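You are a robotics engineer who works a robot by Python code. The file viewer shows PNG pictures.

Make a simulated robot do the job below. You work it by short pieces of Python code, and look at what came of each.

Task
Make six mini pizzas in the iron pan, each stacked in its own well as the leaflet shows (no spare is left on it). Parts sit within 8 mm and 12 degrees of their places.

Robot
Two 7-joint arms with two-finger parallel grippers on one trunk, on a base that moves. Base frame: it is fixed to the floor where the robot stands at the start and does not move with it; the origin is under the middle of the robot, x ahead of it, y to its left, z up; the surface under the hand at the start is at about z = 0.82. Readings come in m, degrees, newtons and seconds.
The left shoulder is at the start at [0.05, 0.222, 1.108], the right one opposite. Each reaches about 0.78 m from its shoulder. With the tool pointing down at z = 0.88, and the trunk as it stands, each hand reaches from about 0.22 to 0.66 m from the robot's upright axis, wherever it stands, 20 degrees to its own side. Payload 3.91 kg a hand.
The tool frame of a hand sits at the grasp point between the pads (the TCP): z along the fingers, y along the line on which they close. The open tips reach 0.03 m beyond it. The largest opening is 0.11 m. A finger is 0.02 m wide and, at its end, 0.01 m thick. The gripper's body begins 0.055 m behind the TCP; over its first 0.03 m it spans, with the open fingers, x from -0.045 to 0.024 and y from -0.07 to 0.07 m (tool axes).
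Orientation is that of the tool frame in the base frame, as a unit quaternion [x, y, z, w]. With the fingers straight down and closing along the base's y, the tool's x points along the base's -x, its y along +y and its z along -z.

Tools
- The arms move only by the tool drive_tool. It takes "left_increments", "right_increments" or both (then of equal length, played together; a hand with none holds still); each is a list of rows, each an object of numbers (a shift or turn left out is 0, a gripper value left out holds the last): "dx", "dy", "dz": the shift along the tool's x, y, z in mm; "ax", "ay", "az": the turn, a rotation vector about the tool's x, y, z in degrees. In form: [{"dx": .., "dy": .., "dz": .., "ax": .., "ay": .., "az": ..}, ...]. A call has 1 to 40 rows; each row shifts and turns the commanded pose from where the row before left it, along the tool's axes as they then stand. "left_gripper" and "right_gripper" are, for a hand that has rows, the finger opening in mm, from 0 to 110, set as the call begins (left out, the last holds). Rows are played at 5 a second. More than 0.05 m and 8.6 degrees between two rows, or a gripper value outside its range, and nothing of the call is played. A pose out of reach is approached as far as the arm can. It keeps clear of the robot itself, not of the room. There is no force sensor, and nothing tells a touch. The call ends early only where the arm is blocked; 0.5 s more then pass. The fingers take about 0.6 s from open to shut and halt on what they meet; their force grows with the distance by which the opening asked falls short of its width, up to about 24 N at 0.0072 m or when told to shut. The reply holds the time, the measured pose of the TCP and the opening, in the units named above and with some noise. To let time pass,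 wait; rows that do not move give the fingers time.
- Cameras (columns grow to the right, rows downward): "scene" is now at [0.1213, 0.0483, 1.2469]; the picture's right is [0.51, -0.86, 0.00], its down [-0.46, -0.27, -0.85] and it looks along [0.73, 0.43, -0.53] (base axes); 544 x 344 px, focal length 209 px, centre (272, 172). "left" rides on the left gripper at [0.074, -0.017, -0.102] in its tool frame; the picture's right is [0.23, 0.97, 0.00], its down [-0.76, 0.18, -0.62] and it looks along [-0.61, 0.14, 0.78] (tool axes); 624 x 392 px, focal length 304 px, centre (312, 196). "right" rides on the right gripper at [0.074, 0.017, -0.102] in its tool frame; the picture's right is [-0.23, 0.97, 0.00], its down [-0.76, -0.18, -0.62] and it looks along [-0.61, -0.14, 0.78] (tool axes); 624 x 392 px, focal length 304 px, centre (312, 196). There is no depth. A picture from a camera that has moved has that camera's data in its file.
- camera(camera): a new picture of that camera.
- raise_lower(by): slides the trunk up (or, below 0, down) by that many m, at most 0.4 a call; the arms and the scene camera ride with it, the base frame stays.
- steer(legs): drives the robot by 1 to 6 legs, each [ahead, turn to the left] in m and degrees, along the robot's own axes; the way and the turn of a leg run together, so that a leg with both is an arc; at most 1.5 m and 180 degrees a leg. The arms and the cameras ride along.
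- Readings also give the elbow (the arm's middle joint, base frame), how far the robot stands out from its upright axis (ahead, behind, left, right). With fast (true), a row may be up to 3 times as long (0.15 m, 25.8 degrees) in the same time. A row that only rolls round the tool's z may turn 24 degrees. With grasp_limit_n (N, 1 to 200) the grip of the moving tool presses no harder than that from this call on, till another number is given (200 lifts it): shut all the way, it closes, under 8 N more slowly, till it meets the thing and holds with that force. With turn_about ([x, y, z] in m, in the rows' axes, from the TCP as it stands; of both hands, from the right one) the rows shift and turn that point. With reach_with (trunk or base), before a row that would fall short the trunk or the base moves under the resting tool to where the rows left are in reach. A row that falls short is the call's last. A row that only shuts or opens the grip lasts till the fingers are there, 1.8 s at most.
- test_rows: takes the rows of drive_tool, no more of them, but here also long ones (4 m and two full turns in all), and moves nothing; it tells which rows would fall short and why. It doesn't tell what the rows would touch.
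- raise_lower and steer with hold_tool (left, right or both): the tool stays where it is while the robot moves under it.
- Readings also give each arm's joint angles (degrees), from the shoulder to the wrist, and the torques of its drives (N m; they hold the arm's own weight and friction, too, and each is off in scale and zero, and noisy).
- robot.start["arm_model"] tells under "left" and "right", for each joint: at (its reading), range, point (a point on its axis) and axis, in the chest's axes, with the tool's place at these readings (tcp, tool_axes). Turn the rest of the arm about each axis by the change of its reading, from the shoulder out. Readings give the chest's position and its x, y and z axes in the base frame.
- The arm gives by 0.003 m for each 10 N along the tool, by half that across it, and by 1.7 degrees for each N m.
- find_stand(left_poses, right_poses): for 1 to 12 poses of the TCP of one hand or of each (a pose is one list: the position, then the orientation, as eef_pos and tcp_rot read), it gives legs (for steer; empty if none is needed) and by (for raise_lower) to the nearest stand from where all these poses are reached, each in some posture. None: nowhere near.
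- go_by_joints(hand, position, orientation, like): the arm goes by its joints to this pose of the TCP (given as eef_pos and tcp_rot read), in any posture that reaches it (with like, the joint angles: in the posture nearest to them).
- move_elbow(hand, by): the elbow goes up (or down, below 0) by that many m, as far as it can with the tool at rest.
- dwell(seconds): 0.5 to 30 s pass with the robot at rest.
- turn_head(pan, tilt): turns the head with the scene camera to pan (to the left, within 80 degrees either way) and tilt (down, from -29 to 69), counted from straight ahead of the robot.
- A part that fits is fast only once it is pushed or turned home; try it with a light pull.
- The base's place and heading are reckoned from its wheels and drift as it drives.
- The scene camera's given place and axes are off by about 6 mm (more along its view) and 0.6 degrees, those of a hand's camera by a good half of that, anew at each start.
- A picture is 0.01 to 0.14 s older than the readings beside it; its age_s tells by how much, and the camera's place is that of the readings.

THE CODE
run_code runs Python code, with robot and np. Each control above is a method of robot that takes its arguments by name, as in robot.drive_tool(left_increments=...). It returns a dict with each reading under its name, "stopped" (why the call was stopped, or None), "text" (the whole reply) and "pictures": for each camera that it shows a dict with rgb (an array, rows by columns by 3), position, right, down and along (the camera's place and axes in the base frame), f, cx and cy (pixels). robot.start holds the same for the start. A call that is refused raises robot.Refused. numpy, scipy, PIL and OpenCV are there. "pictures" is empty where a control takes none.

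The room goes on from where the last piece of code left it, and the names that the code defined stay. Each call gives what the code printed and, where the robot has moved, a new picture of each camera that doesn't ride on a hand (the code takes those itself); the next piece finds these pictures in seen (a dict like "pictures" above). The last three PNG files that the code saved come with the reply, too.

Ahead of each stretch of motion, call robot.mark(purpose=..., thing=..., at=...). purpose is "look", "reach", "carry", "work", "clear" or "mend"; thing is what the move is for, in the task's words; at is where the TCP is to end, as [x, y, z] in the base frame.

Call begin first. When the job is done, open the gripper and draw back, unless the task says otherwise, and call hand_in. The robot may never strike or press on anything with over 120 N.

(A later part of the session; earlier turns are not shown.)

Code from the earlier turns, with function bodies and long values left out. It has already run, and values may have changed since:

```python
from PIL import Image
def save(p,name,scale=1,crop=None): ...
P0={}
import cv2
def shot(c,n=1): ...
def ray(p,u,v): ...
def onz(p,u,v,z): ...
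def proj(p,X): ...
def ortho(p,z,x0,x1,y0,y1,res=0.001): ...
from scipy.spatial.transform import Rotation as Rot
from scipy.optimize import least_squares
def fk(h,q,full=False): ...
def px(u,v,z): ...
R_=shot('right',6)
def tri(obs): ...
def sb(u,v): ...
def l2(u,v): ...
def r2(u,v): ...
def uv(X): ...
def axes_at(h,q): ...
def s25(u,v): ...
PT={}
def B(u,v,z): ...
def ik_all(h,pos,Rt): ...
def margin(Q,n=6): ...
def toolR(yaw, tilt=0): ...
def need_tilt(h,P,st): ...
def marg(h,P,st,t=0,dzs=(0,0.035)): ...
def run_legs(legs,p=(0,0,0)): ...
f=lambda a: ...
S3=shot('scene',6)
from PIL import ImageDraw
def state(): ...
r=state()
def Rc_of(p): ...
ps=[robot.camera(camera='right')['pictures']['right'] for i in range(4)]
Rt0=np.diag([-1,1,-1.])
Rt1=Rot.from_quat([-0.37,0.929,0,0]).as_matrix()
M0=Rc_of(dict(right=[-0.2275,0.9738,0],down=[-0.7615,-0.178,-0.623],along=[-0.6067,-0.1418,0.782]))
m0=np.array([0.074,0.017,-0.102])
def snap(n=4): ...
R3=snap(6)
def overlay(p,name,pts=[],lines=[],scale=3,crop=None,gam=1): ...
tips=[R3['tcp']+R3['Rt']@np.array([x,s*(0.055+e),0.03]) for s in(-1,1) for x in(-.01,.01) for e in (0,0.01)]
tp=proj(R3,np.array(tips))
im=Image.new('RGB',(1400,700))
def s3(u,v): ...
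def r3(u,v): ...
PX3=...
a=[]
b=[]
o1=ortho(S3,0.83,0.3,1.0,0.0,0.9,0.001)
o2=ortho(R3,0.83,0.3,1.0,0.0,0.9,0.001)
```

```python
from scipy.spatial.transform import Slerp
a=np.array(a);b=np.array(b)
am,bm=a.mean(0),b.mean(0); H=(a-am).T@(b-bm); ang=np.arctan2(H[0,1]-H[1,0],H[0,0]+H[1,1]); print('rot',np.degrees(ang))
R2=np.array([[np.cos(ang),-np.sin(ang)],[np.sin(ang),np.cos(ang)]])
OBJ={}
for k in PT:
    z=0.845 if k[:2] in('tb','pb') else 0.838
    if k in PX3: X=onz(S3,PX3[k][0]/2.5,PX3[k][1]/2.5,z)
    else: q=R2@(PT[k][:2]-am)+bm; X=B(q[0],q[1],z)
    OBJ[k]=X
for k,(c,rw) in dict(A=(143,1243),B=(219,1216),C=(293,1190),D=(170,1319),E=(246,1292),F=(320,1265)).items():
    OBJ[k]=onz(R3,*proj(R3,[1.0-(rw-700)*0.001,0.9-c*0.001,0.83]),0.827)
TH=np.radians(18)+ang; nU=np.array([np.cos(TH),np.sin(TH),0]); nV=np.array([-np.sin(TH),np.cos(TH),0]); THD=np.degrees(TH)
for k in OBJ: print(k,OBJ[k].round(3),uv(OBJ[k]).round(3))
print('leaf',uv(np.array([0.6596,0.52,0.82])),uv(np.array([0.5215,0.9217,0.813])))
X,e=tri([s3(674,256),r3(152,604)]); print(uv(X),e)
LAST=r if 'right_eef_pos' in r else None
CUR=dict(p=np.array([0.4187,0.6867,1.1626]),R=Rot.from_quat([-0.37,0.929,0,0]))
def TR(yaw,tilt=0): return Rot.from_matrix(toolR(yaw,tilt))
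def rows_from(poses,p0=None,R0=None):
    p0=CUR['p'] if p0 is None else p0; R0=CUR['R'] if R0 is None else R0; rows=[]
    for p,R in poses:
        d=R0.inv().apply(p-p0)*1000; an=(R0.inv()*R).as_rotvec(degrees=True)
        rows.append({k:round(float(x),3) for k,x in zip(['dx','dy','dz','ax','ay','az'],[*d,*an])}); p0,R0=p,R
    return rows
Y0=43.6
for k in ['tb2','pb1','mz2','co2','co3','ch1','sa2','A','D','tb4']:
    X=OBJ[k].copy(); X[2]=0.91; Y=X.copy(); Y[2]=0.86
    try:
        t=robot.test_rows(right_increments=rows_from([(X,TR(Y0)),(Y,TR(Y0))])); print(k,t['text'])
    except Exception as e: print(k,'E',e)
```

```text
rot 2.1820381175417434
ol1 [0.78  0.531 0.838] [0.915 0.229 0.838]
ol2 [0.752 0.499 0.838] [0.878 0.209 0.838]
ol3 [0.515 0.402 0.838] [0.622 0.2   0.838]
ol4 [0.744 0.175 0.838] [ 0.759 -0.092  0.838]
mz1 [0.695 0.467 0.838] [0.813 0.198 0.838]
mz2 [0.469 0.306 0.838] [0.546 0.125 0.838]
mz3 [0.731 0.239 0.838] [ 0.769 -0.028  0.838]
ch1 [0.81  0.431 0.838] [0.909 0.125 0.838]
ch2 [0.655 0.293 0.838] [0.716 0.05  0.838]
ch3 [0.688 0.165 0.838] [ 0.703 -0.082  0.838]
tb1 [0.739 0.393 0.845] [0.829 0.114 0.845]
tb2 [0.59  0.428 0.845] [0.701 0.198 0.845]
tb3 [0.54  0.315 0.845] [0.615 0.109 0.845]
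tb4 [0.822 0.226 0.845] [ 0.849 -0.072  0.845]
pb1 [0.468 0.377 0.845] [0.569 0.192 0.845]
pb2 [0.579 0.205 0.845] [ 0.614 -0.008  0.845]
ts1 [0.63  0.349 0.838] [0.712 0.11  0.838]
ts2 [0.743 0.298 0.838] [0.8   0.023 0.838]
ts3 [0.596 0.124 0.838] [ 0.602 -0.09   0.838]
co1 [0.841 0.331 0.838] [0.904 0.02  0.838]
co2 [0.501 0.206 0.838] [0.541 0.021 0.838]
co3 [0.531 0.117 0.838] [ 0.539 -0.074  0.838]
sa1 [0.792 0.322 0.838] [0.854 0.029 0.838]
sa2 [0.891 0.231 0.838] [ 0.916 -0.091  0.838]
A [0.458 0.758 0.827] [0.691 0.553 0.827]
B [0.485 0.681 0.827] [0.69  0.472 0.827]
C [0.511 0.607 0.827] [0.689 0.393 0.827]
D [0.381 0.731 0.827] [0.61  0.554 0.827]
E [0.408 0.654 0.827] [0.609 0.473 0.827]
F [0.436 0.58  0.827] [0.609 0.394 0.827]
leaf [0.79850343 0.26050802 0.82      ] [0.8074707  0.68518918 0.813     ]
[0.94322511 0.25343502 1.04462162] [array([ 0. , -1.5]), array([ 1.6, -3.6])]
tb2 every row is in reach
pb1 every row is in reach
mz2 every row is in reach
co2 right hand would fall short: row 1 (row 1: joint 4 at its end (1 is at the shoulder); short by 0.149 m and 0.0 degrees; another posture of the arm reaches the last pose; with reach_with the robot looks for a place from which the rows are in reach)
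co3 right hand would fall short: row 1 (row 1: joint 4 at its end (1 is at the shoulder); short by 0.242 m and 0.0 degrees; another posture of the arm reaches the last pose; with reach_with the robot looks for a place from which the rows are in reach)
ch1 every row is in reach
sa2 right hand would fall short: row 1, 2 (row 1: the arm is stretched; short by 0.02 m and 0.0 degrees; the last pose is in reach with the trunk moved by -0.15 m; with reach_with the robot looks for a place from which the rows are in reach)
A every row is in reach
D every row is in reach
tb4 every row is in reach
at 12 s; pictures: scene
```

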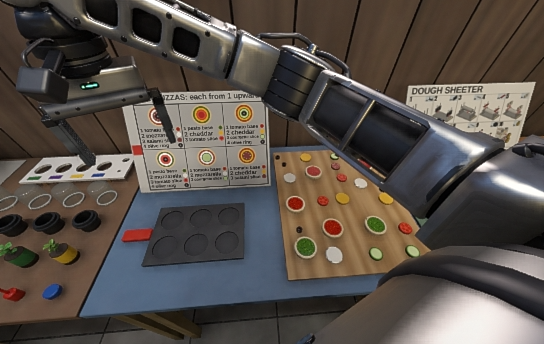

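```python
LOG=[]
def drive(poses,grip=None,limit=None,**kw):
    rows=rows_from(poses); args=dict(right_increments=rows,**kw)
    if grip is not None: args['right_gripper']=float(grip)
    if limit is not None: args['grasp_limit_n']=limit
    r=robot.drive_tool(**args)
    p=np.array(r['right_eef_pos']); R=Rot.from_quat(r['right_tcp_rot'])
    CUR.update(p=p,R=R,w=r['right_gripper_width'],q=r['right_joint angles'],r=r); LOG.append(r['text'])
    print(f"t={r['time_s']} n={len(rows)} stop={r['stopped']} p={p} err_mm={((p-poses[-1][0])*1000).round(1)} ang={(poses[-1][1].inv()*R).as_rotvec(degrees=True).round(2)} w={r['right_gripper_width']*1000:.1f} q={r['right_joint angles']} elbow_z={r['right_elbow'][2]} chest_z={r['chest position'][2]}")
    return r
def sstep(x): x=np.clip(x,0,1); return x*x*(3-2*x)
def line(p1,R1=None,step=0.04,nmin=2):
    p0,R0=CUR['p'],CUR['R']; R1=R0 if R1 is None else R1
    n=max(nmin,int(np.ceil(1.5*np.linalg.norm(p1-p0)/step)),int(np.ceil(1.5*np.degrees((R0.inv()*R1).magnitude())/8)))
    sl=Slerp([0,1],Rot.concatenate([R0,R1]))
    return [(p0+(p1-p0)*s,sl(s)) for s in sstep(np.arange(1,n+1)/n)]
PICS=[]
def look(tag,n=3):
    p=snap(n); p['tag']=tag; p['w']=CUR.get('w',0.11); PICS.append(p); return p
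R3['tag']='arrive'; R3['w']=0.1099; PICS.append(R3)
X=OBJ['tb2']; hov=np.array([X[0],X[1],0.935])
robot.mark(purpose='reach',thing='tomato base',at=[round(X[0],3),round(X[1],3),0.867])
mid=CUR['p']+(hov-CUR['p'])*0.6
drive(line(mid,TR(Y0),step=0.048),grip=76); p=look('mid'); save(p,'a.png',2)
drive(line(hov,TR(Y0),step=0.048)); p=look('hov tb2'); save(p,'b.png',2)
```

```text
t=13.9 n=8 stop=None p=[0.5197 0.5308 1.0261] err_mm=[-1.5 -0.6  0.1] ang=[0.   0.   0.17] w=76.1 q=[78.7, 40.6, -80.3, 107.9, 82.5, -94.7, 66.2] elbow_z=1.1949 chest_z=1.2376
t=15.3 n=5 stop=None p=[0.5914 0.4273 0.9334] err_mm=[ 1.8 -0.6 -1.6] ang=[ 0.    0.   -0.19] w=76.1 q=[66.5, 60.8, -83.1, 109.5, 74.7, -80.8, 48.7] elbow_z=1.1729 chest_z=1.2376
at 15 s; pictures: scene, a.png, b.png
```

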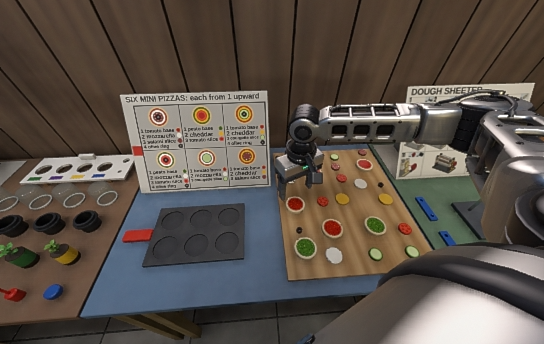

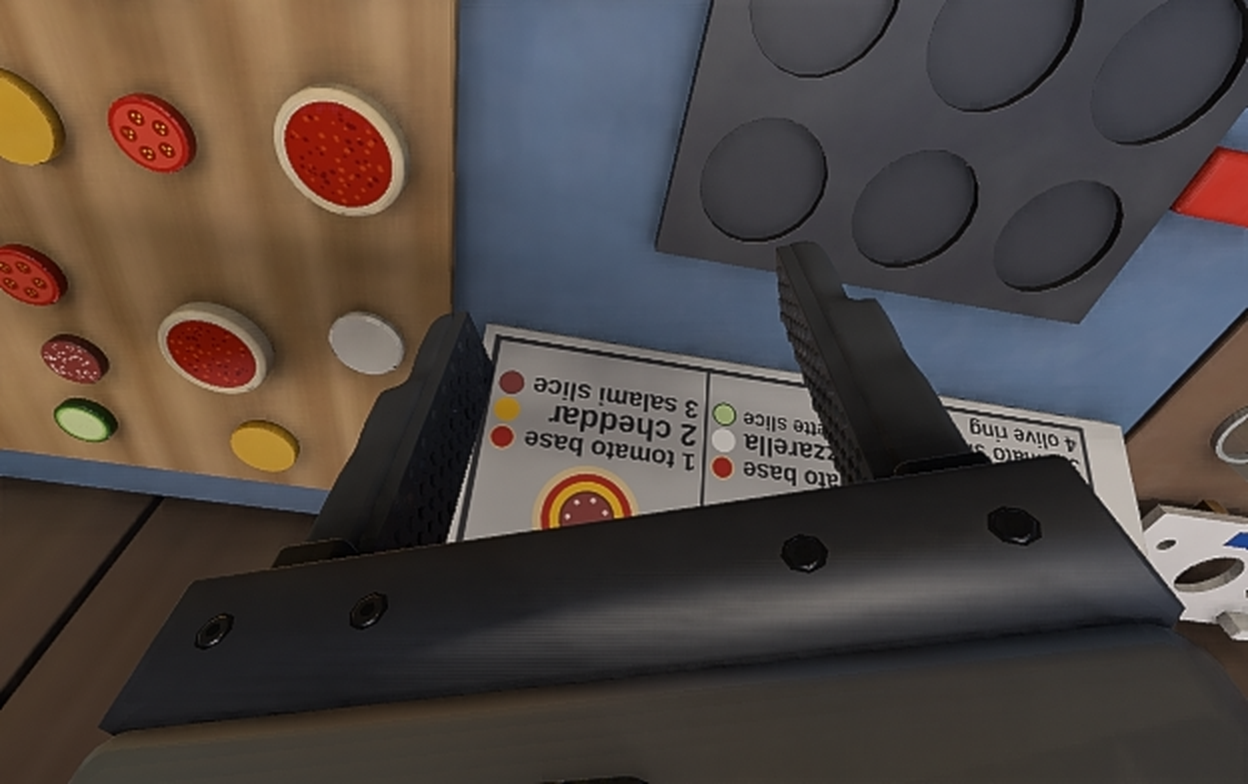

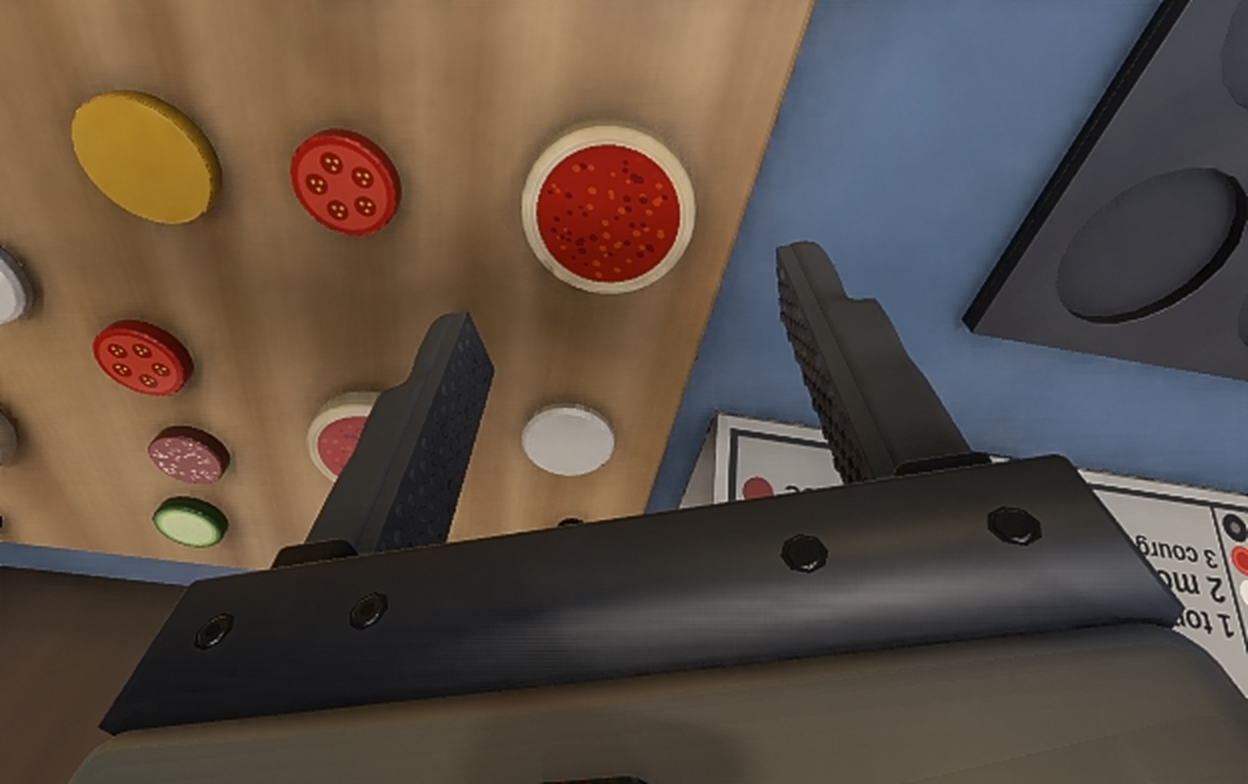

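```python
from scipy.ndimage import map_coordinates, gaussian_filter, gaussian_filter1d
CAL=np.zeros(6)
G=dict(zb=0.831,zp=0.829,h_base=0.014,r_base=0.0225,h_mz=.007,r_mz=.0205,h_ch=.007,r_ch=.020,h_ts=.007,r_ts=.0165,h_co=.007,r_co=.0165,h_sa=.007,r_sa=.0165,h_ol=.011,r_ol=.008,r_well=.0305,tipz=.03,tipx=.0095,tipy=0.)
def typ(k): return 'well' if len(k)==1 else 'base' if k[:2] in('tb','pb') else k[:2]
def cam(p,cal=None,d=None):
    cal=CAL if cal is None else cal; d=p.get('d',np.zeros(6)) if d is None else d
    Rt=Rot.from_rotvec(d[3:]).as_matrix()@p['Rt']; t=p['tcp']+d[:3]
    Rc=Rt@Rot.from_rotvec(cal[3:]).as_matrix()@M0
    return dict(position=t+Rt@(m0+cal[:3]),right=Rc[:,0],down=Rc[:,1],along=Rc[:,2],f=p['f'],cx=p['cx'],cy=p['cy'])
def rays(c,P): return c['along']+np.outer((P[:,0]-c['cx'])/c['f'],c['right'])+np.outer((P[:,1]-c['cy'])/c['f'],c['down'])
def feat(p,k):
    a=p['rgb'].astype(np.float32); a=gaussian_filter(a,(0.6,0.6,0)); R,Gr,Bl=a[...,0],a[...,1],a[...,2]; s=R+Gr+Bl+15; t=typ(k)
    if t in('well','ol'): return -s/3/100.
    if t=='base': return -(Gr+Bl)/s*2 if k[0]=='t' else -(R+Bl)/s*2
    return dict(ch=(R+Gr-2*Bl)/s,ts=(R-Gr)/s,co=(Gr-R)/s*2,sa=(R+Bl-2*Gr)/s*2,mz=3*Bl/s)[t]
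def zr(k,g=None,z0=None):
    g=G if g is None else g; t=typ(k)
    if t=='well': return g['zp'],g['zp'],g['r_well']
    z0=g['zb'] if z0 is None else z0
    if t=='base': return z0+g['h_base'],z0+g['h_base'],g['r_base']
    return z0,z0+g['h_'+t],g['r_'+t]
def outline(c,xy,z0,z1,r,n=48):
    a=np.linspace(0,2*np.pi,n,endpoint=False); e=np.c_[np.cos(a),np.sin(a)]
    d=c['position'][:2]-xy; near=(e@d>r)
    X=np.c_[xy+r*e,np.where(near,z0,z1)]; P=proj(c,X)
    T=proj(c,X+np.c_[-e[:,1],e[:,0],0*a]*1e-4)-P; N=np.c_[T[:,1],-T[:,0]]; N/=np.linalg.norm(N,axis=1)[:,None]
    N*=np.sign(np.sum(N*(P-P.mean(0)),1))[:,None]
    return P,N
def mask_of(p):
    m=np.zeros((392,624),np.uint8); cv2.fillPoly(m,[np.array([[40,392],[45,360],[92,286],[535,224],[598,300],[624,330],[624,392]],np.int32)],1)
    c=cam(p); w=p['w']/2
    for s in(-1,1):
        for (z0,z1,t0,t1,xx) in[(0.031,-0.005,0.0105,0.0115,0.0102),(0.0,-0.06,0.015,0.02,0.0125)]:
            X=[[x,s*(w+y),z] for x in(-xx,xx) for (z,t) in((z0,t0),(z1,t1)) for y in(-0.0005,t)]
            P=proj(c,p['tcp']+np.array(X)@p['Rt'].T); cv2.fillConvexPoly(m,cv2.convexHull(P.astype(np.int32)),1)
    return cv2.dilate(m,np.ones((9,9),np.uint8))
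def resid_pts(c,P,xy,z0,z1,r):
    D=rays(c,P); o=c['position']; t0=(z0-o[2])/D[:,2]; t1=(z1-o[2])/D[:,2]
    A=o[:2]+D[:,:2]*t0[:,None]-xy; Bq=o[:2]+D[:,:2]*t1[:,None]-xy; V=Bq-A
    s=np.clip(-np.sum(A*V,1)/(np.sum(V*V,1)+1e-14),0,1)
    return (np.linalg.norm(A+V*s[:,None],axis=1)-r)*c['f']/t0
def edges(p,k,xy,z0,z1,r,win=(8,4,2.5),msk=None):
    c=cam(p); F=feat(p,k); msk=mask_of(p) if msk is None else msk
    if (np.r_[xy,z1]-c['position'])@c['along']<0.05: return None
    P,N=outline(c,np.array(xy),z0,z1,r); off=np.zeros(2); cen=P.mean(0); sc=0.
    for it,w in enumerate(win):
        Q=P+off+sc*N; ts=np.arange(-w-1,w+1.01,0.25)
        ok=(Q[:,0]>4)&(Q[:,0]<620)&(Q[:,1]>4)&(Q[:,1]<388)
        ok[ok]=msk[Q[ok,1].astype(int),Q[ok,0].astype(int)]==0
        if ok.sum()<20: return None
        Sm=Q[ok,None,:]+N[ok,None,:]*ts[None,:,None]
        pr=map_coordinates(F,[Sm[...,1]-0.5,Sm[...,0]-0.5],order=1,mode='nearest')
        g=-gaussian_filter1d(pr,2.5,axis=1,order=1)[:,4:-4]; i=g.argmax(1); t=ts[4:-4][i]; gm=g.max(1)
        A=np.c_[N[ok],np.ones(ok.sum())]
        sol=least_squares(lambda x:np.r_[A@x-t,0.3*x[2]],np.zeros(3),loss='cauchy',f_scale=0.7 if it else 1.5).x
        E=Q[ok]+N[ok]*t[:,None]; good=(np.abs(A@sol-t)<1.0)&(gm>0.0015); off+=sol[:2]; sc+=sol[2]
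    return E[good] if good.sum()>=18 else None
OBS=[]  # (pic index, name, pts)
ONBOARD=set(k for k in OBJ if len(k)>1); EMPTY=set('ABCDEF')
def harvest(i,names=None,win=(8,4,2.5),show=None,scale=2):
    global OBS
    p=PICS[i]; OBS=[o for o in OBS if o[0]!=i]; m=mask_of(p); pts=[]
    names=p.setdefault('names',sorted(ONBOARD|EMPTY)) if names is None else names
    for k in names:
        if np.linalg.norm(OBJ[k]-p['position'])>0.5: continue
        E=edges(p,k,OBJ[k][:2],*zr(k),win=win,msk=m)
        if E is not None: OBS.append((i,k,E)); pts+=list(E)
    if show: overlay(p,show,pts,scale=scale)
    return [(o[1],len(o[2])) for o in OBS if o[0]==i]
for i in range(3): print(harvest(i,show=f'h{i}.png'))
```

```text
[('A', 48), ('B', 48), ('C', 48), ('D', 33), ('E', 25)]
[('A', 48), ('B', 39), ('C', 41), ('D', 31), ('E', 29), ('F', 21), ('ch1', 39), ('ch2', 21), ('mz1', 29), ('sa1', 42), ('tb1', 48), ('tb2', 48), ('ts1', 48), ('ts2', 33)]
[('C', 42), ('ch2', 41), ('co1', 44), ('mz1', 48), ('sa1', 44), ('tb2', 48), ('ts1', 47), ('ts2', 48)]
at 15 s; pictures: h0.png, h1.png, h2.png
```

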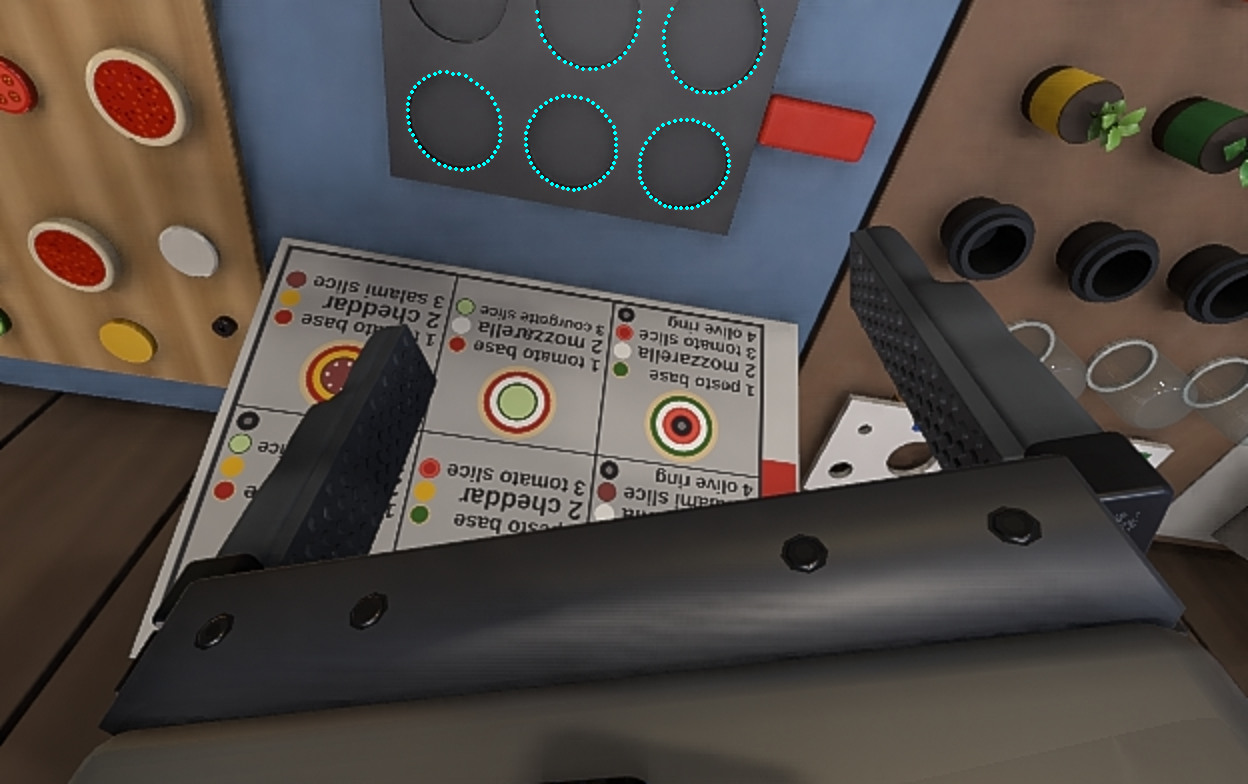

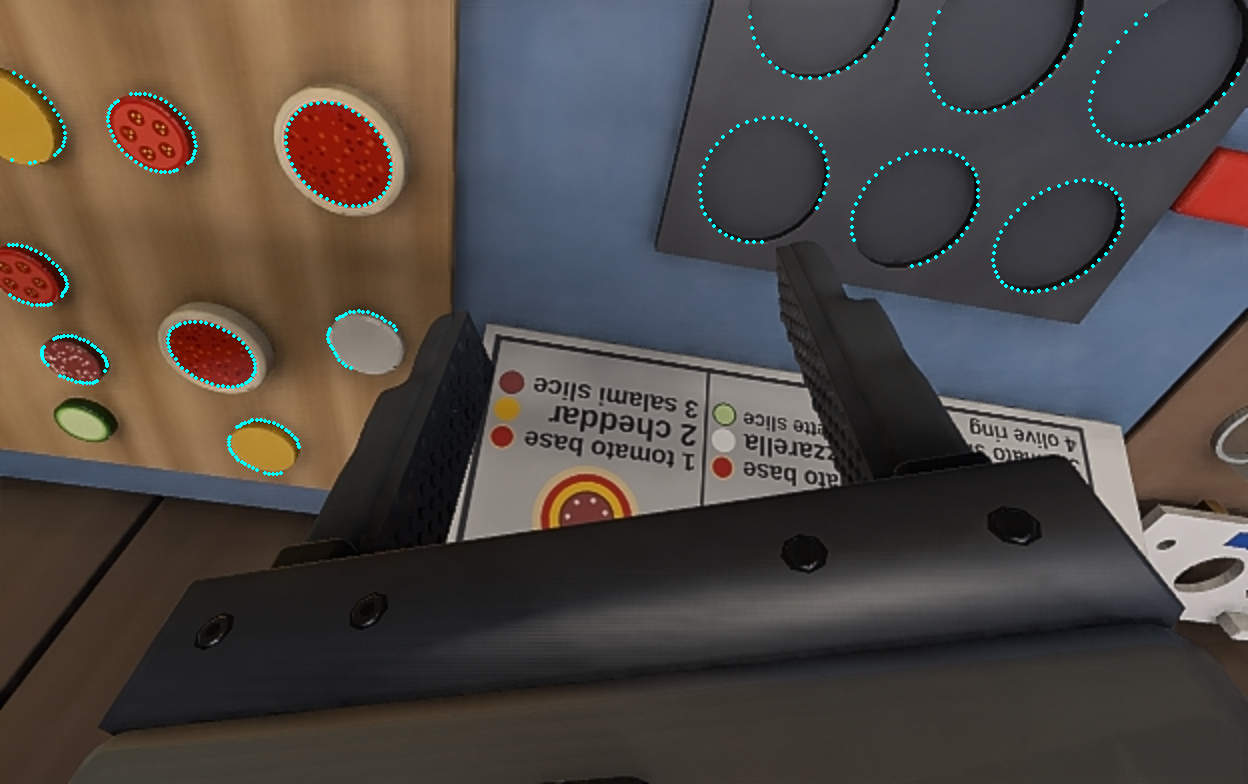

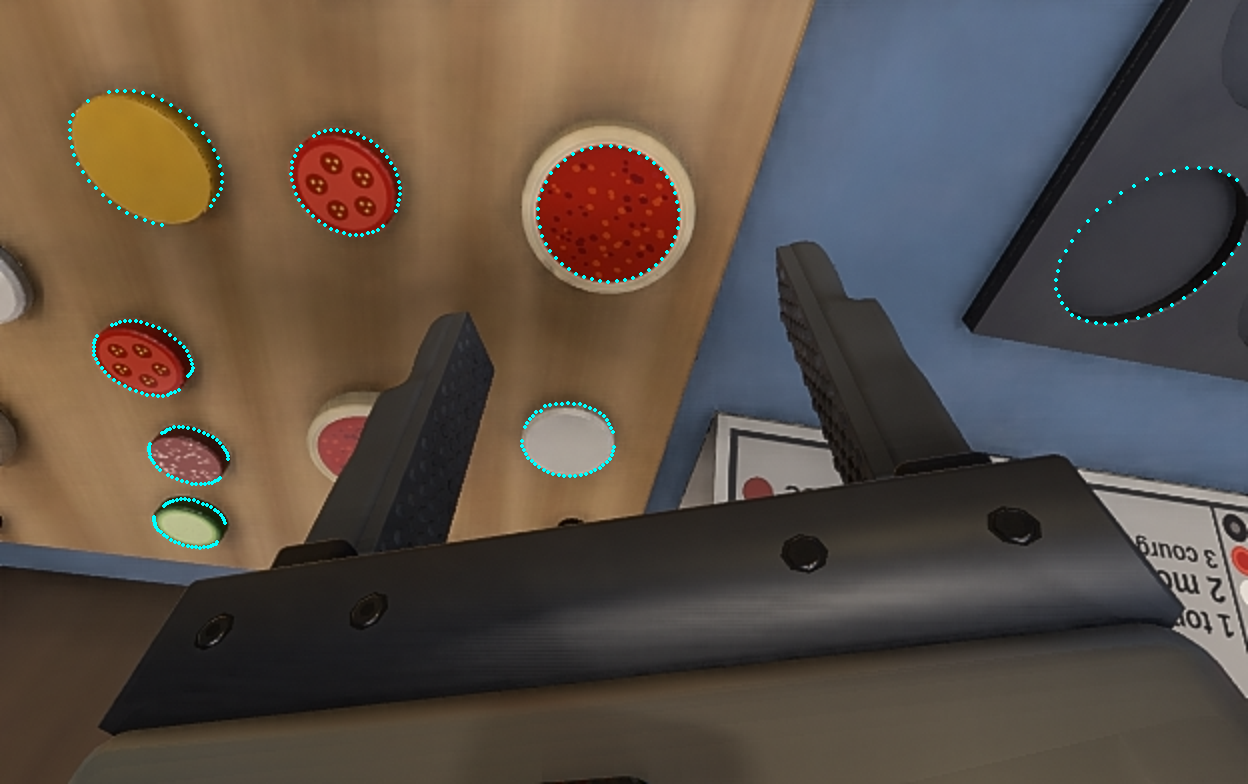

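```python
from scipy.sparse import lil_matrix
p=PICS[1]
a=overlay(p,None,[],scale=10,crop=(200,140,270,210),gam=0.6); b=overlay(PICS[2],None,[],scale=10,crop=(370,105,440,175),gam=0.6)
a=overlay(PICS[2],None,[],scale=10,crop=(200,140,270,210),gam=0.6)
im=Image.new('RGB',(1400,700)); im.paste(a,(0,0)); im.paste(b,(700,0)); im.save('tips.png')
TIPS=[(0.1099,-1,1,203.0,162.0),(0.1099,-1,-1,218.6,190.0),(0.1099,1,1,425.0,116.0),(0.1099,1,-1,425.2,152.5),
      (0.0761,-1,1,233.7,156.0),(0.0761,-1,-1,247.3,185.0),(0.0761,1,1,388.0,123.5),(0.0761,1,-1,390.0,156.5)]
G0=dict(G); GS={k:(0.01 if k[0]=='z' else 0.004) for k in G}; GS.update(tipz=0.0007,tipx=0.001,tipy=0.0007)
def BA(verbose=True,last=40):
    global CAL
    use=[o for o in OBS if o[0]>=len(PICS)-last]
    names=sorted(set(o[1] for o in use)); pics=sorted(set(o[0] for o in use)); gk=list(G)
    n0=6+len(gk); n1=n0+2*len(names); ni={k:n0+2*j for j,k in enumerate(names)}; pi={i:n1+6*j for j,i in enumerate(pics)}
    x0=np.r_[CAL,[G[k] for k in gk],np.concatenate([OBJ[k][:2] for k in names]),np.concatenate([PICS[i].get('d',np.zeros(6)) for i in pics])]
    ident=dict(Rt=np.eye(3),tcp=np.zeros(3),f=304.3,cx=312.,cy=196.)
    def f(x):
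        cal=x[:6]; g=dict(zip(gk,x[6:n0])); cs={i:cam(PICS[i],cal,x[pi[i]:pi[i]+6]) for i in pics}; out=[]
        for i,k,E in use:
            e=resid_pts(cs[i],E,x[ni[k]:ni[k]+2],*zr(k,g)); e=e/np.sqrt(1+np.abs(e)/0.7); out.append(e/(0.8 if typ(k) in('base','well') else 1.3))
        c=cam(ident,cal,np.zeros(6)); T=np.array(TIPS)
        out.append(((proj(c,np.c_[T[:,2]*g['tipx'],T[:,1]*(T[:,0]/2+g['tipy']),np.full(len(T),g['tipz'])])-T[:,3:])/0.5).ravel())
        out.append(cal/np.r_[[0.003]*3,[np.radians(0.35)]*3]); out.append(np.array([(g[k]-G0[k])/GS[k] for k in gk]))
        out.append(x[n1:]/np.tile(np.r_[[0.0006]*3,[np.radians(0.12)]*3],len(pics)))
        return np.concatenate(out)
    m=len(f(x0)); Sp=lil_matrix((m,len(x0)),dtype=int); r0=0
    for i,k,E in use:
        sl=slice(r0,r0+len(E)); r0+=len(E); Sp[sl,:6]=1; Sp[sl,ni[k]:ni[k]+2]=1; Sp[sl,pi[i]:pi[i]+6]=1
        for kk in ('zb','zp','h_'+typ(k),'r_'+typ(k)):
            if kk in gk: Sp[sl,6+gk.index(kk)]=1
    nt=2*len(TIPS); Sp[r0:r0+nt,:n0]=1; r0+=nt
    for j in range(n0): Sp[r0+j,j]=1
    r0+=n0
    for j in range(len(x0)-n1): Sp[r0+j,n1+j]=1
    from scipy.optimize._numdiff import approx_derivative, group_columns
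    Sp=Sp.tocsr(); grp=group_columns(Sp); x=x0.copy()
    for it in range(12):
        r=f(x); J=approx_derivative(f,x,method='2-point',abs_step=1e-7,f0=r,sparsity=(Sp,grp)); Hh=(J.T@J).toarray()
        dx=-np.linalg.solve(Hh+1e-3*np.eye(len(x)),J.T@r); x+=dx
        if np.abs(dx).max()<2e-5: break
    sd=np.sqrt(np.diag(np.linalg.inv(Hh+1e-3*np.eye(len(x)))))
    CAL=x[:6]; G.update(dict(zip(gk,map(float,x[6:n0]))))
    for k in names: OBJ[k][:2]=x[ni[k]:ni[k]+2]; OBJ[k][2]=zr(k)[1]
    for i in pics: PICS[i]['d']=x[pi[i]:pi[i]+6]
    if verbose:
        print('rms',np.sqrt(np.mean(r**2)).round(3),'cal mm',(CAL[:3]*1e3).round(1),'sd',(sd[:3]*1e3).round(1),'deg',np.degrees(CAL[3:]).round(2),np.degrees(sd[3:6]).round(2))
        print(', '.join(f'{k} {G[k]*1e3:.1f}±{sd[6+j]*1e3:.1f}' for j,k in enumerate(gk)))
        print('pic d',[(i,(PICS[i]['d'][:3]*1e3).round(1).tolist(),np.degrees(PICS[i]['d'][3:]).round(2).tolist()) for i in pics[-4:]])
    return r
BA()
for i in range(3): print(harvest(i,win=(4,2.5)))
r=BA()
for k in ['tb2',*'ABCDEF']: print(k,OBJ[k].round(4),uv(OBJ[k]).round(4))
```

```text
rms 0.789 cal mm [4.6 1.6 0.4] sd [0.7 0.5 1.2] deg [ 0.31 -0.32 -0.09] [0.12 0.17 0.12]
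zb 831.7±2.0, zp 827.9±1.6, h_base 12.3±1.1, r_base 23.1±0.1, h_mz 5.3±1.4, r_mz 20.4±0.6, h_ch 8.9±0.9, r_ch 19.8±0.4, h_ts 6.6±0.6, r_ts 16.4±0.2, h_co 7.0±4.0, r_co 13.2±3.9, h_sa 6.9±0.9, r_sa 15.1±0.5, h_ol 11.0±4.0, r_ol 8.0±4.0, r_well 31.2±0.1, tipz 30.0±0.7, tipx 9.5±0.1, tipy 0.2±0.4
pic d [(0, [0.2, -0.0, -0.1], [-0.01, -0.04, 0.01]), (1, [0.0, 0.3, 0.2], [-0.02, -0.04, 0.03]), (2, [-0.2, -0.3, -0.1], [0.04, 0.02, -0.01])]
[('A', 48), ('B', 48), ('C', 48), ('D', 33), ('E', 25)]
[('A', 48), ('B', 47), ('C', 42), ('D', 31), ('E', 29), ('F', 21), ('ch1', 47), ('ch2', 22), ('mz1', 34), ('sa1', 45), ('tb1', 48), ('tb2', 48), ('ts1', 48), ('ts2', 33)]
[('C', 42), ('ch2', 41), ('co1', 32), ('mz1', 47), ('sa1', 45), ('tb2', 48), ('ts1', 48), ('ts2', 48)]
rms 0.28 cal mm [4.7 1.7 0.4] sd [0.7 0.5 1.2] deg [ 0.33 -0.36 -0.08] [0.12 0.17 0.12]
zb 831.8±2.0, zp 827.8±1.6, h_base 12.2±1.1, r_base 23.1±0.1, h_mz 5.1±1.3, r_mz 20.5±0.6, h_ch 9.0±0.9, r_ch 19.8±0.4, h_ts 6.6±0.6, r_ts 16.4±0.2, h_co 5.3±2.4, r_co 13.0±1.5, h_sa 7.1±0.9, r_sa 15.0±0.5, h_ol 11.0±4.0, r_ol 8.0±4.0, r_well 31.2±0.1, tipz 30.0±0.7, tipx 9.5±0.1, tipy 0.2±0.4
pic d [(0, [0.1, -0.0, -0.1], [-0.01, -0.04, 0.03]), (1, [0.0, 0.3, 0.3], [-0.03, -0.04, 0.03]), (2, [-0.2, -0.3, -0.1], [0.04, -0.0, -0.02])]
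tb2 [0.5957 0.4236 0.844 ] [0.7052 0.1921 0.844 ]
A [0.456  0.7558 0.8278] [0.6888 0.5521 0.8278]
B [0.4833 0.6802 0.8278] [0.6883 0.4717 0.8278]
C [0.5107 0.6047 0.8278] [0.688  0.3913 0.8278]
D [0.3806 0.7282 0.8278] [0.6085 0.5522 0.8278]
E [0.408  0.6527 0.8278] [0.6082 0.4718 0.8278]
F [0.4356 0.5771 0.8278] [0.6079 0.3914 0.8278]
at 15 s; pictures: tips.png
```

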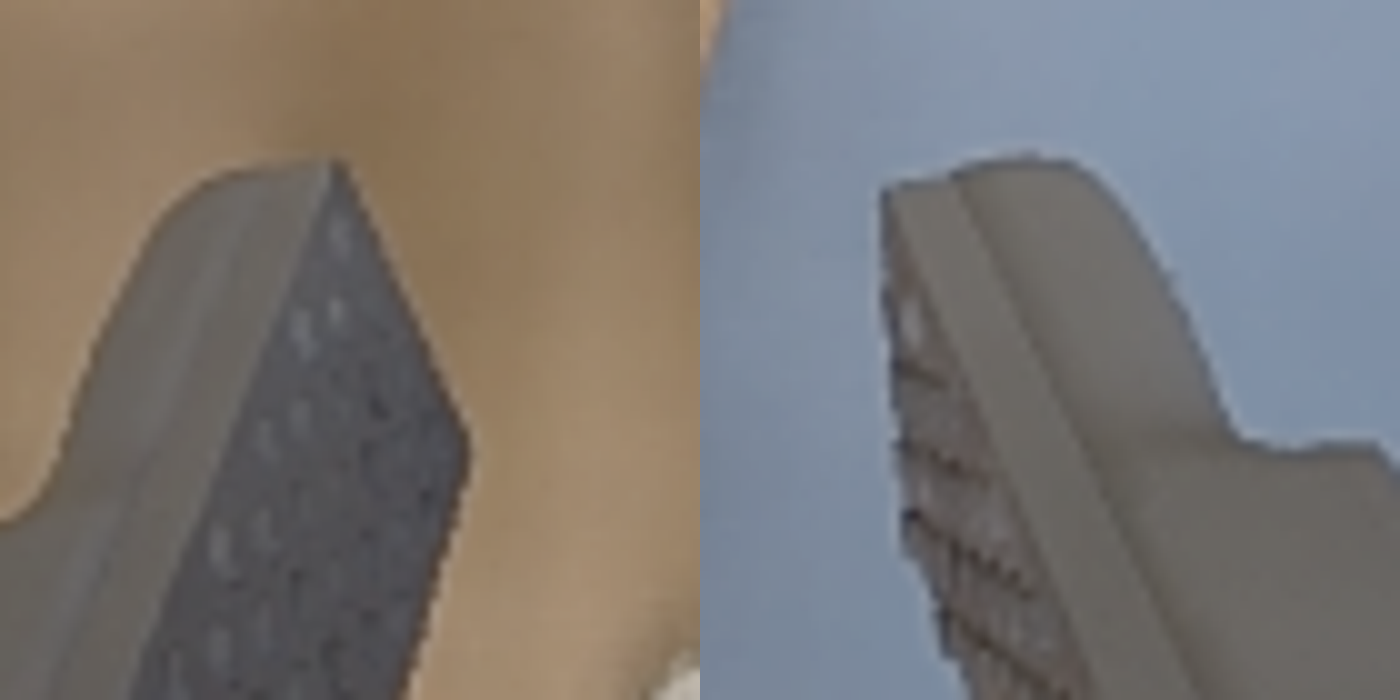

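```python
X=OBJ['tb2']; g=np.array([X[0],X[1],G['zb']+0.03+0.005])
robot.mark(purpose='reach',thing='tomato base',at=g.round(4).tolist())
drive(line(g,TR(Y0),step=0.03)); p=look('at tb2'); print(harvest(len(PICS)-1,show='a.png')); BA(); print(OBJ['tb2'],p['tcp'])
```

```text
t=16.5 n=4 stop=None p=[0.5956 0.4234 0.8682] err_mm=[-0.1 -0.2  1.4] ang=[ 0.    0.   -0.19] w=76.1 q=[62.0, 58.2, -88.4, 103.0, 70.0, -72.0, 47.3] elbow_z=1.1537 chest_z=1.2352
[('ch2', 22), ('co1', 28), ('sa1', 48), ('ts1', 47), ('ts2', 31)]
rms 0.298 cal mm [4.5 1.6 0.3] sd [0.7 0.4 1.2] deg [ 0.31 -0.27 -0.09] [0.11 0.15 0.12]
zb 831.5±1.7, zp 827.7±1.5, h_base 12.4±1.0, r_base 23.1±0.1, h_mz 5.1±1.3, r_mz 20.5±0.6, h_ch 9.0±0.8, r_ch 19.7±0.3, h_ts 7.0±0.4, r_ts 16.3±0.2, h_co 10.8±0.8, r_co 10.3±0.9, h_sa 7.5±0.4, r_sa 14.9±0.3, h_ol 11.0±4.0, r_ol 8.0±4.0, r_well 31.2±0.1, tipz 30.0±0.7, tipx 9.5±0.1, tipy 0.2±0.4
pic d [(0, [0.2, 0.0, -0.1], [-0.0, -0.04, 0.03]), (1, [-0.0, 0.3, 0.2], [-0.03, -0.03, 0.04]), (2, [-0.4, -0.5, -0.2], [0.04, -0.0, -0.02]), (3, [0.3, 0.2, 0.1], [-0.01, 0.01, -0.01])]
[0.59538037 0.42336488 0.8439697 ] [0.5962799  0.42297689 0.86912799]
at 17 s; pictures: scene, a.png
```

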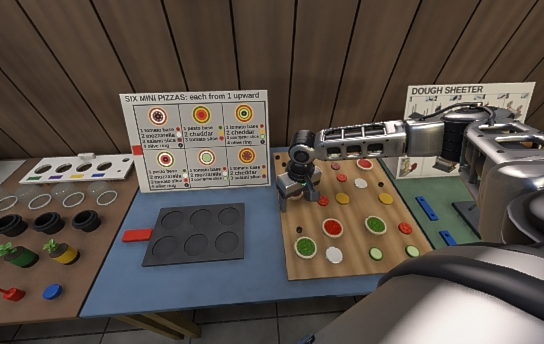

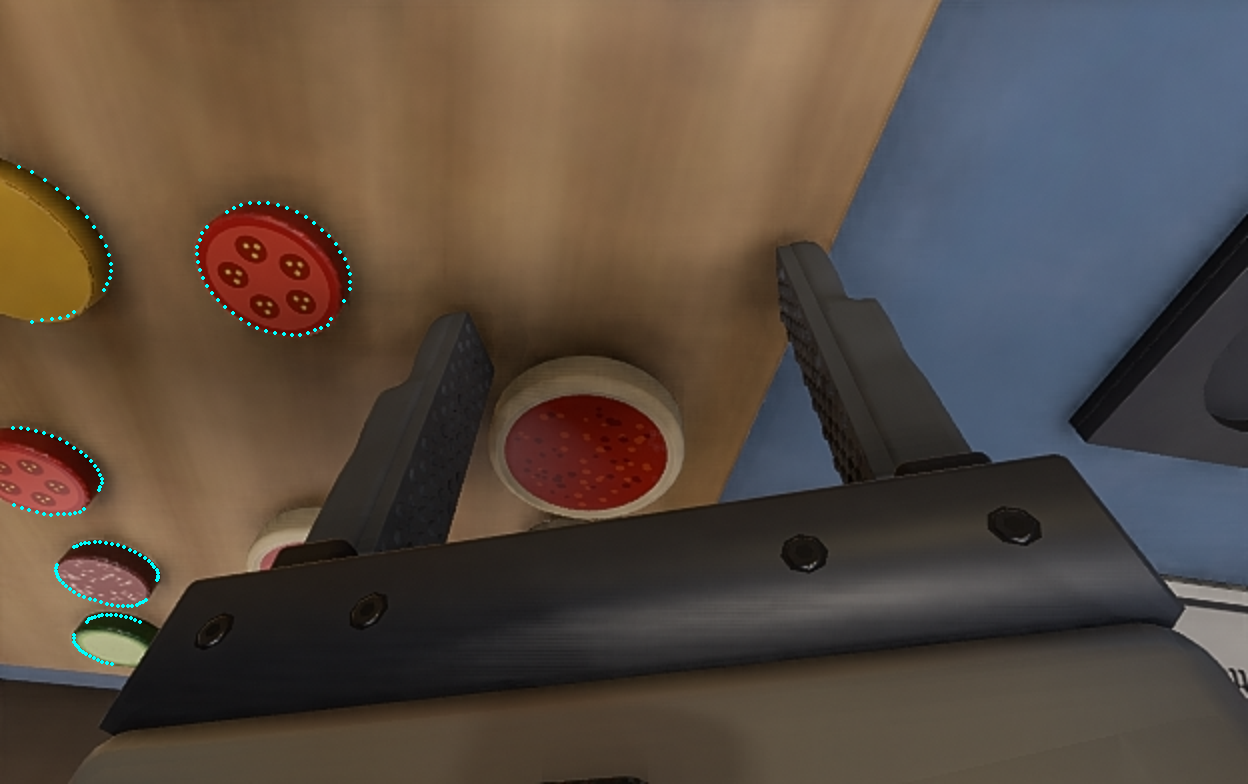

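```python
p=PICS[-1]; c=cam(p)
Xn=onz(c,587/2,452/2,G['zb']+G['h_base']); print('new',Xn,uv(Xn),'shift',Xn-OBJ['tb2'])
E=edges(p,'tb2',Xn[:2],*zr('tb2'))
s=least_squares(lambda x:resid_pts(c,E,x[:2],x[2],x[2],G['r_base']),Xn); print(s.x,np.std(s.fun),len(E))
print('tool frame',p['Rt'].T@(s.x-p['tcp']))
for k in ['mz1','tb1','ts1','ol2']: print(k,OBJ[k].round(4),np.linalg.norm(OBJ[k][:2]-s.x[:2]).round(4))
S4=shot('scene',4); save(S4,'s.png',7,(250,130,430,290)); save(p,'a.png',5,(200,150,420,290))
```

```text
new [0.64008056 0.43644197 0.8439697 ] [0.75135461 0.18881464 0.8439697 ] shift [0.04470019 0.0130771  0.        ]
[0.64025746 0.43627857 0.84621562] 0.1552528210033214 41
tool frame [-0.04086014 -0.02094217  0.02297416]
mz1 [0.7005 0.4623 0.8366] 0.0656
tb1 [0.745  0.3887 0.844 ] 0.115
ts1 [0.6331 0.3444 0.8385] 0.0921
ol2 [0.7516 0.4989 0.838 ] 0.1278
at 17 s; pictures: s.png, a.png
```

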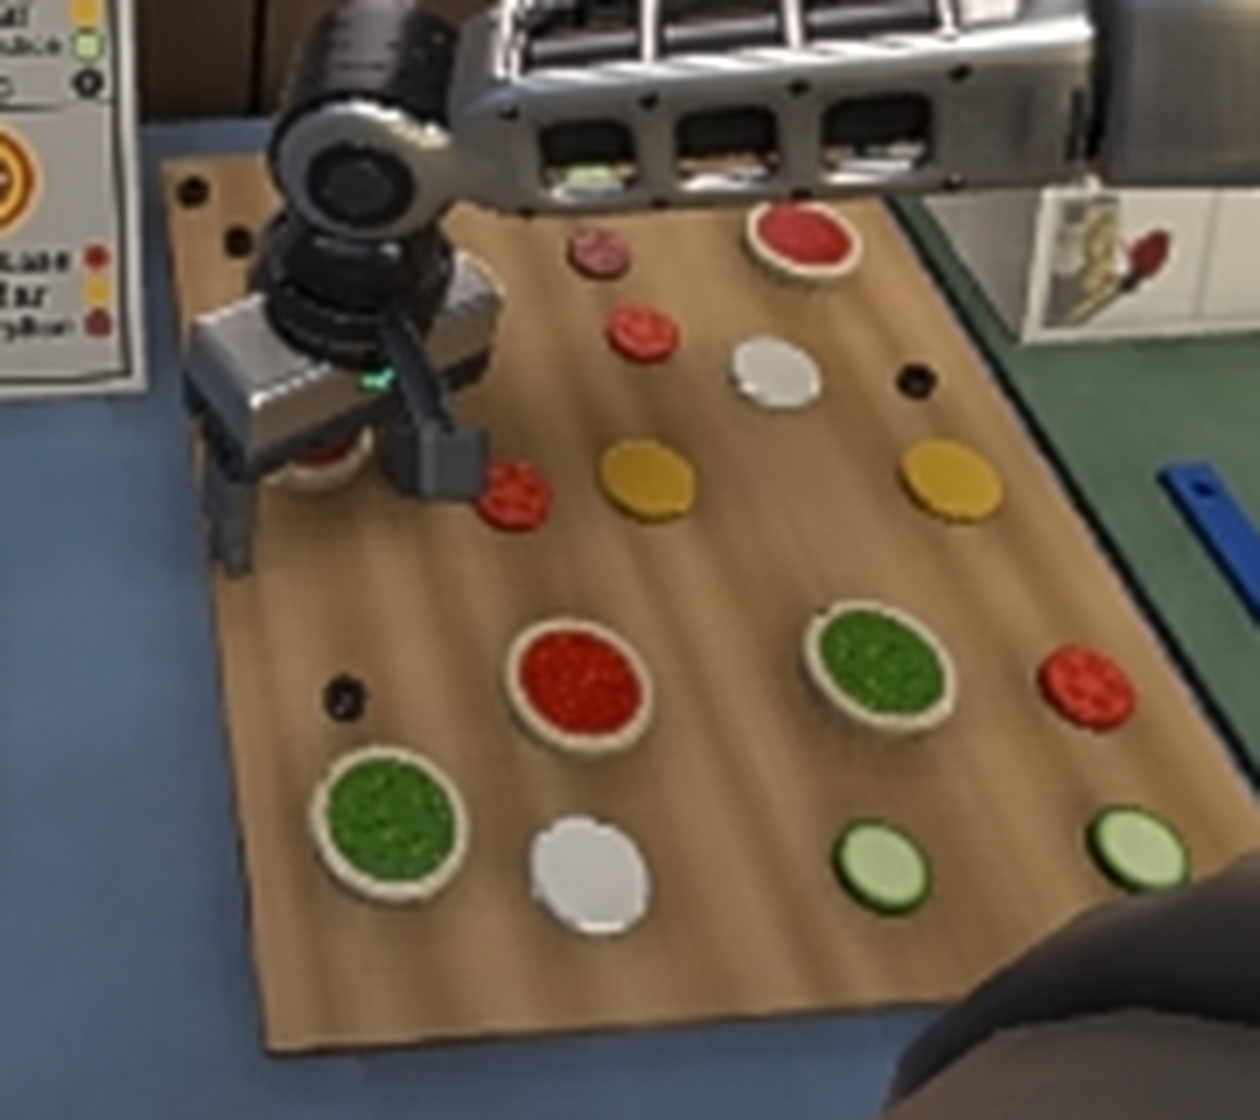

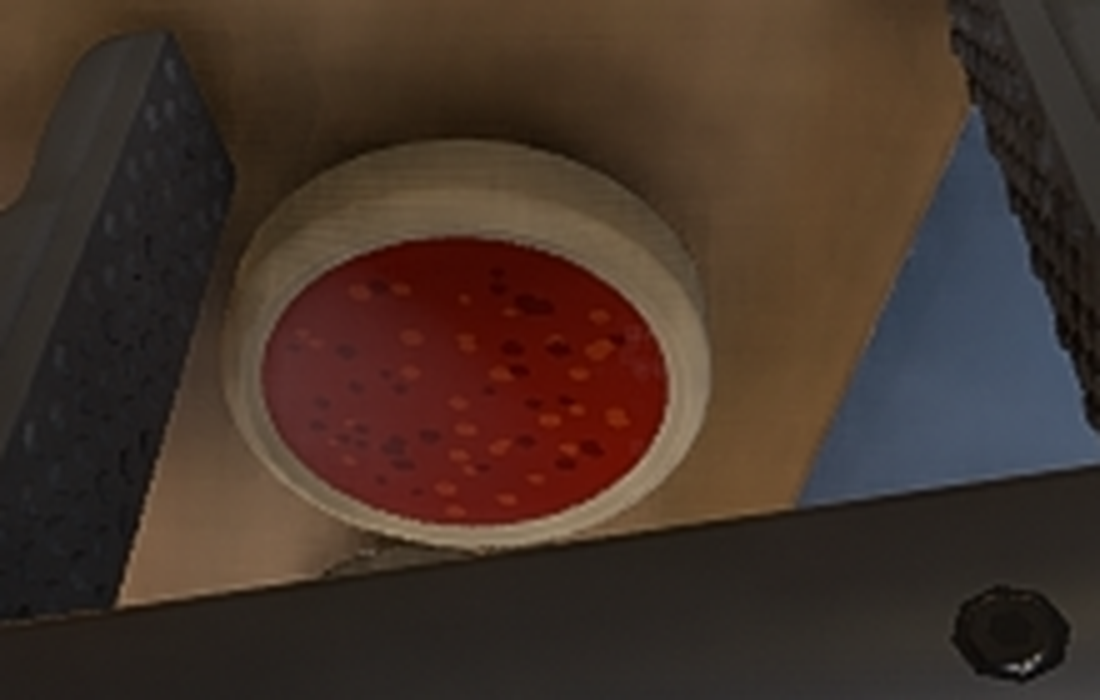

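```python
OBJ['tb2n']=np.array([s.x[0],s.x[1],0.844]); ONBOARD.discard('tb2'); ONBOARD.add('tb2n')
PICS[-1]['names']=[k for k in PICS[-1]['names'] if k!='tb2']+['tb2n']; harvest(len(PICS)-1); BA(False); print(OBJ['tb2n'])
INT=dict(p=CUR['p']-np.array([0.2,-1.4,-0.1])*1e-3); DEV=[]
_drive=drive
def drive(poses,grip=None,limit=None,**kw):
    p0=CUR['p'].copy(); r=_drive(poses,grip,limit,**kw); INT['p']=INT['p']+poses[-1][0]-p0
    DEV.append(np.r_[CUR['p']-INT['p'],r['chest position'][2]]); print('   dev from integrator',(DEV[-1][:3]*1e3).round(1))
    return r
_look=look
def look(tag,n=3):
    p=_look(tag,n); p['read']=CUR['p'].copy(); print('   cam-tcp minus reading',(p['Rt'].T@(p['tcp']-CUR['p'])*1e3).round(1)); return p
X=OBJ['tb2n']; g=np.array([X[0],X[1],0.8665]); p0=CUR['p']; c1=p0+CUR['R'].apply([-0.008,-0.021,0])
robot.mark(purpose='mend',thing='tomato base',at=g.round(4).tolist())
drive([((1-t)**2*p0+2*t*(1-t)*c1+t*t*g,TR(Y0)) for t in sstep(np.arange(1,6)/5)])
p=look('at tb2n'); print(harvest(len(PICS)-1,show='a.png')); BA(); print(OBJ['tb2n'],p['tcp'])
```

```text
[0.64109515 0.43652207 0.84496598]
t=17.9 n=5 stop=None p=[0.6413 0.4369 0.8681] err_mm=[0.2 0.4 1.6] ang=[-0.15  0.06  0.17] w=76.1 q=[63.2, 54.6, -86.5, 91.3, 73.7, -72.2, 38.8] elbow_z=1.1495 chest_z=1.2352
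   dev from integrator [ 0.4 -1.   1.5]
   cam-tcp minus reading [-0.5 -0.5 -1.3]
[('co1', 33), ('mz1', 22), ('sa1', 46), ('tb2n', 48), ('ts1', 32)]
rms 0.305 cal mm [4.5 1.9 0.4] sd [0.7 0.4 1.2] deg [ 0.41 -0.26 -0.03] [0.1  0.14 0.11]
zb 832.8±1.5, zp 828.7±1.5, h_base 13.2±0.7, r_base 23.1±0.1, h_mz 5.5±1.1, r_mz 20.3±0.5, h_ch 9.1±0.8, r_ch 19.6±0.3, h_ts 7.0±0.4, r_ts 16.3±0.2, h_co 10.1±0.8, r_co 11.8±0.9, h_sa 7.5±0.4, r_sa 14.9±0.3, h_ol 11.0±4.0, r_ol 8.0±4.0, r_well 31.1±0.1, tipz 30.0±0.7, tipx 9.4±0.1, tipy 0.2±0.4
pic d [(1, [0.0, 0.1, 0.6], [0.0, 0.01, 0.06]), (2, [-0.5, -0.3, 0.5], [0.03, 0.05, -0.0]), (3, [0.5, 0.1, 0.4], [-0.07, -0.03, -0.02]), (4, [-0.2, 0.2, -1.3], [0.05, -0.04, -0.04])]
[0.64093292 0.43642838 0.84602309] [0.64200293 0.43692592 0.86940751]
at 18 s; pictures: scene, a.png
```

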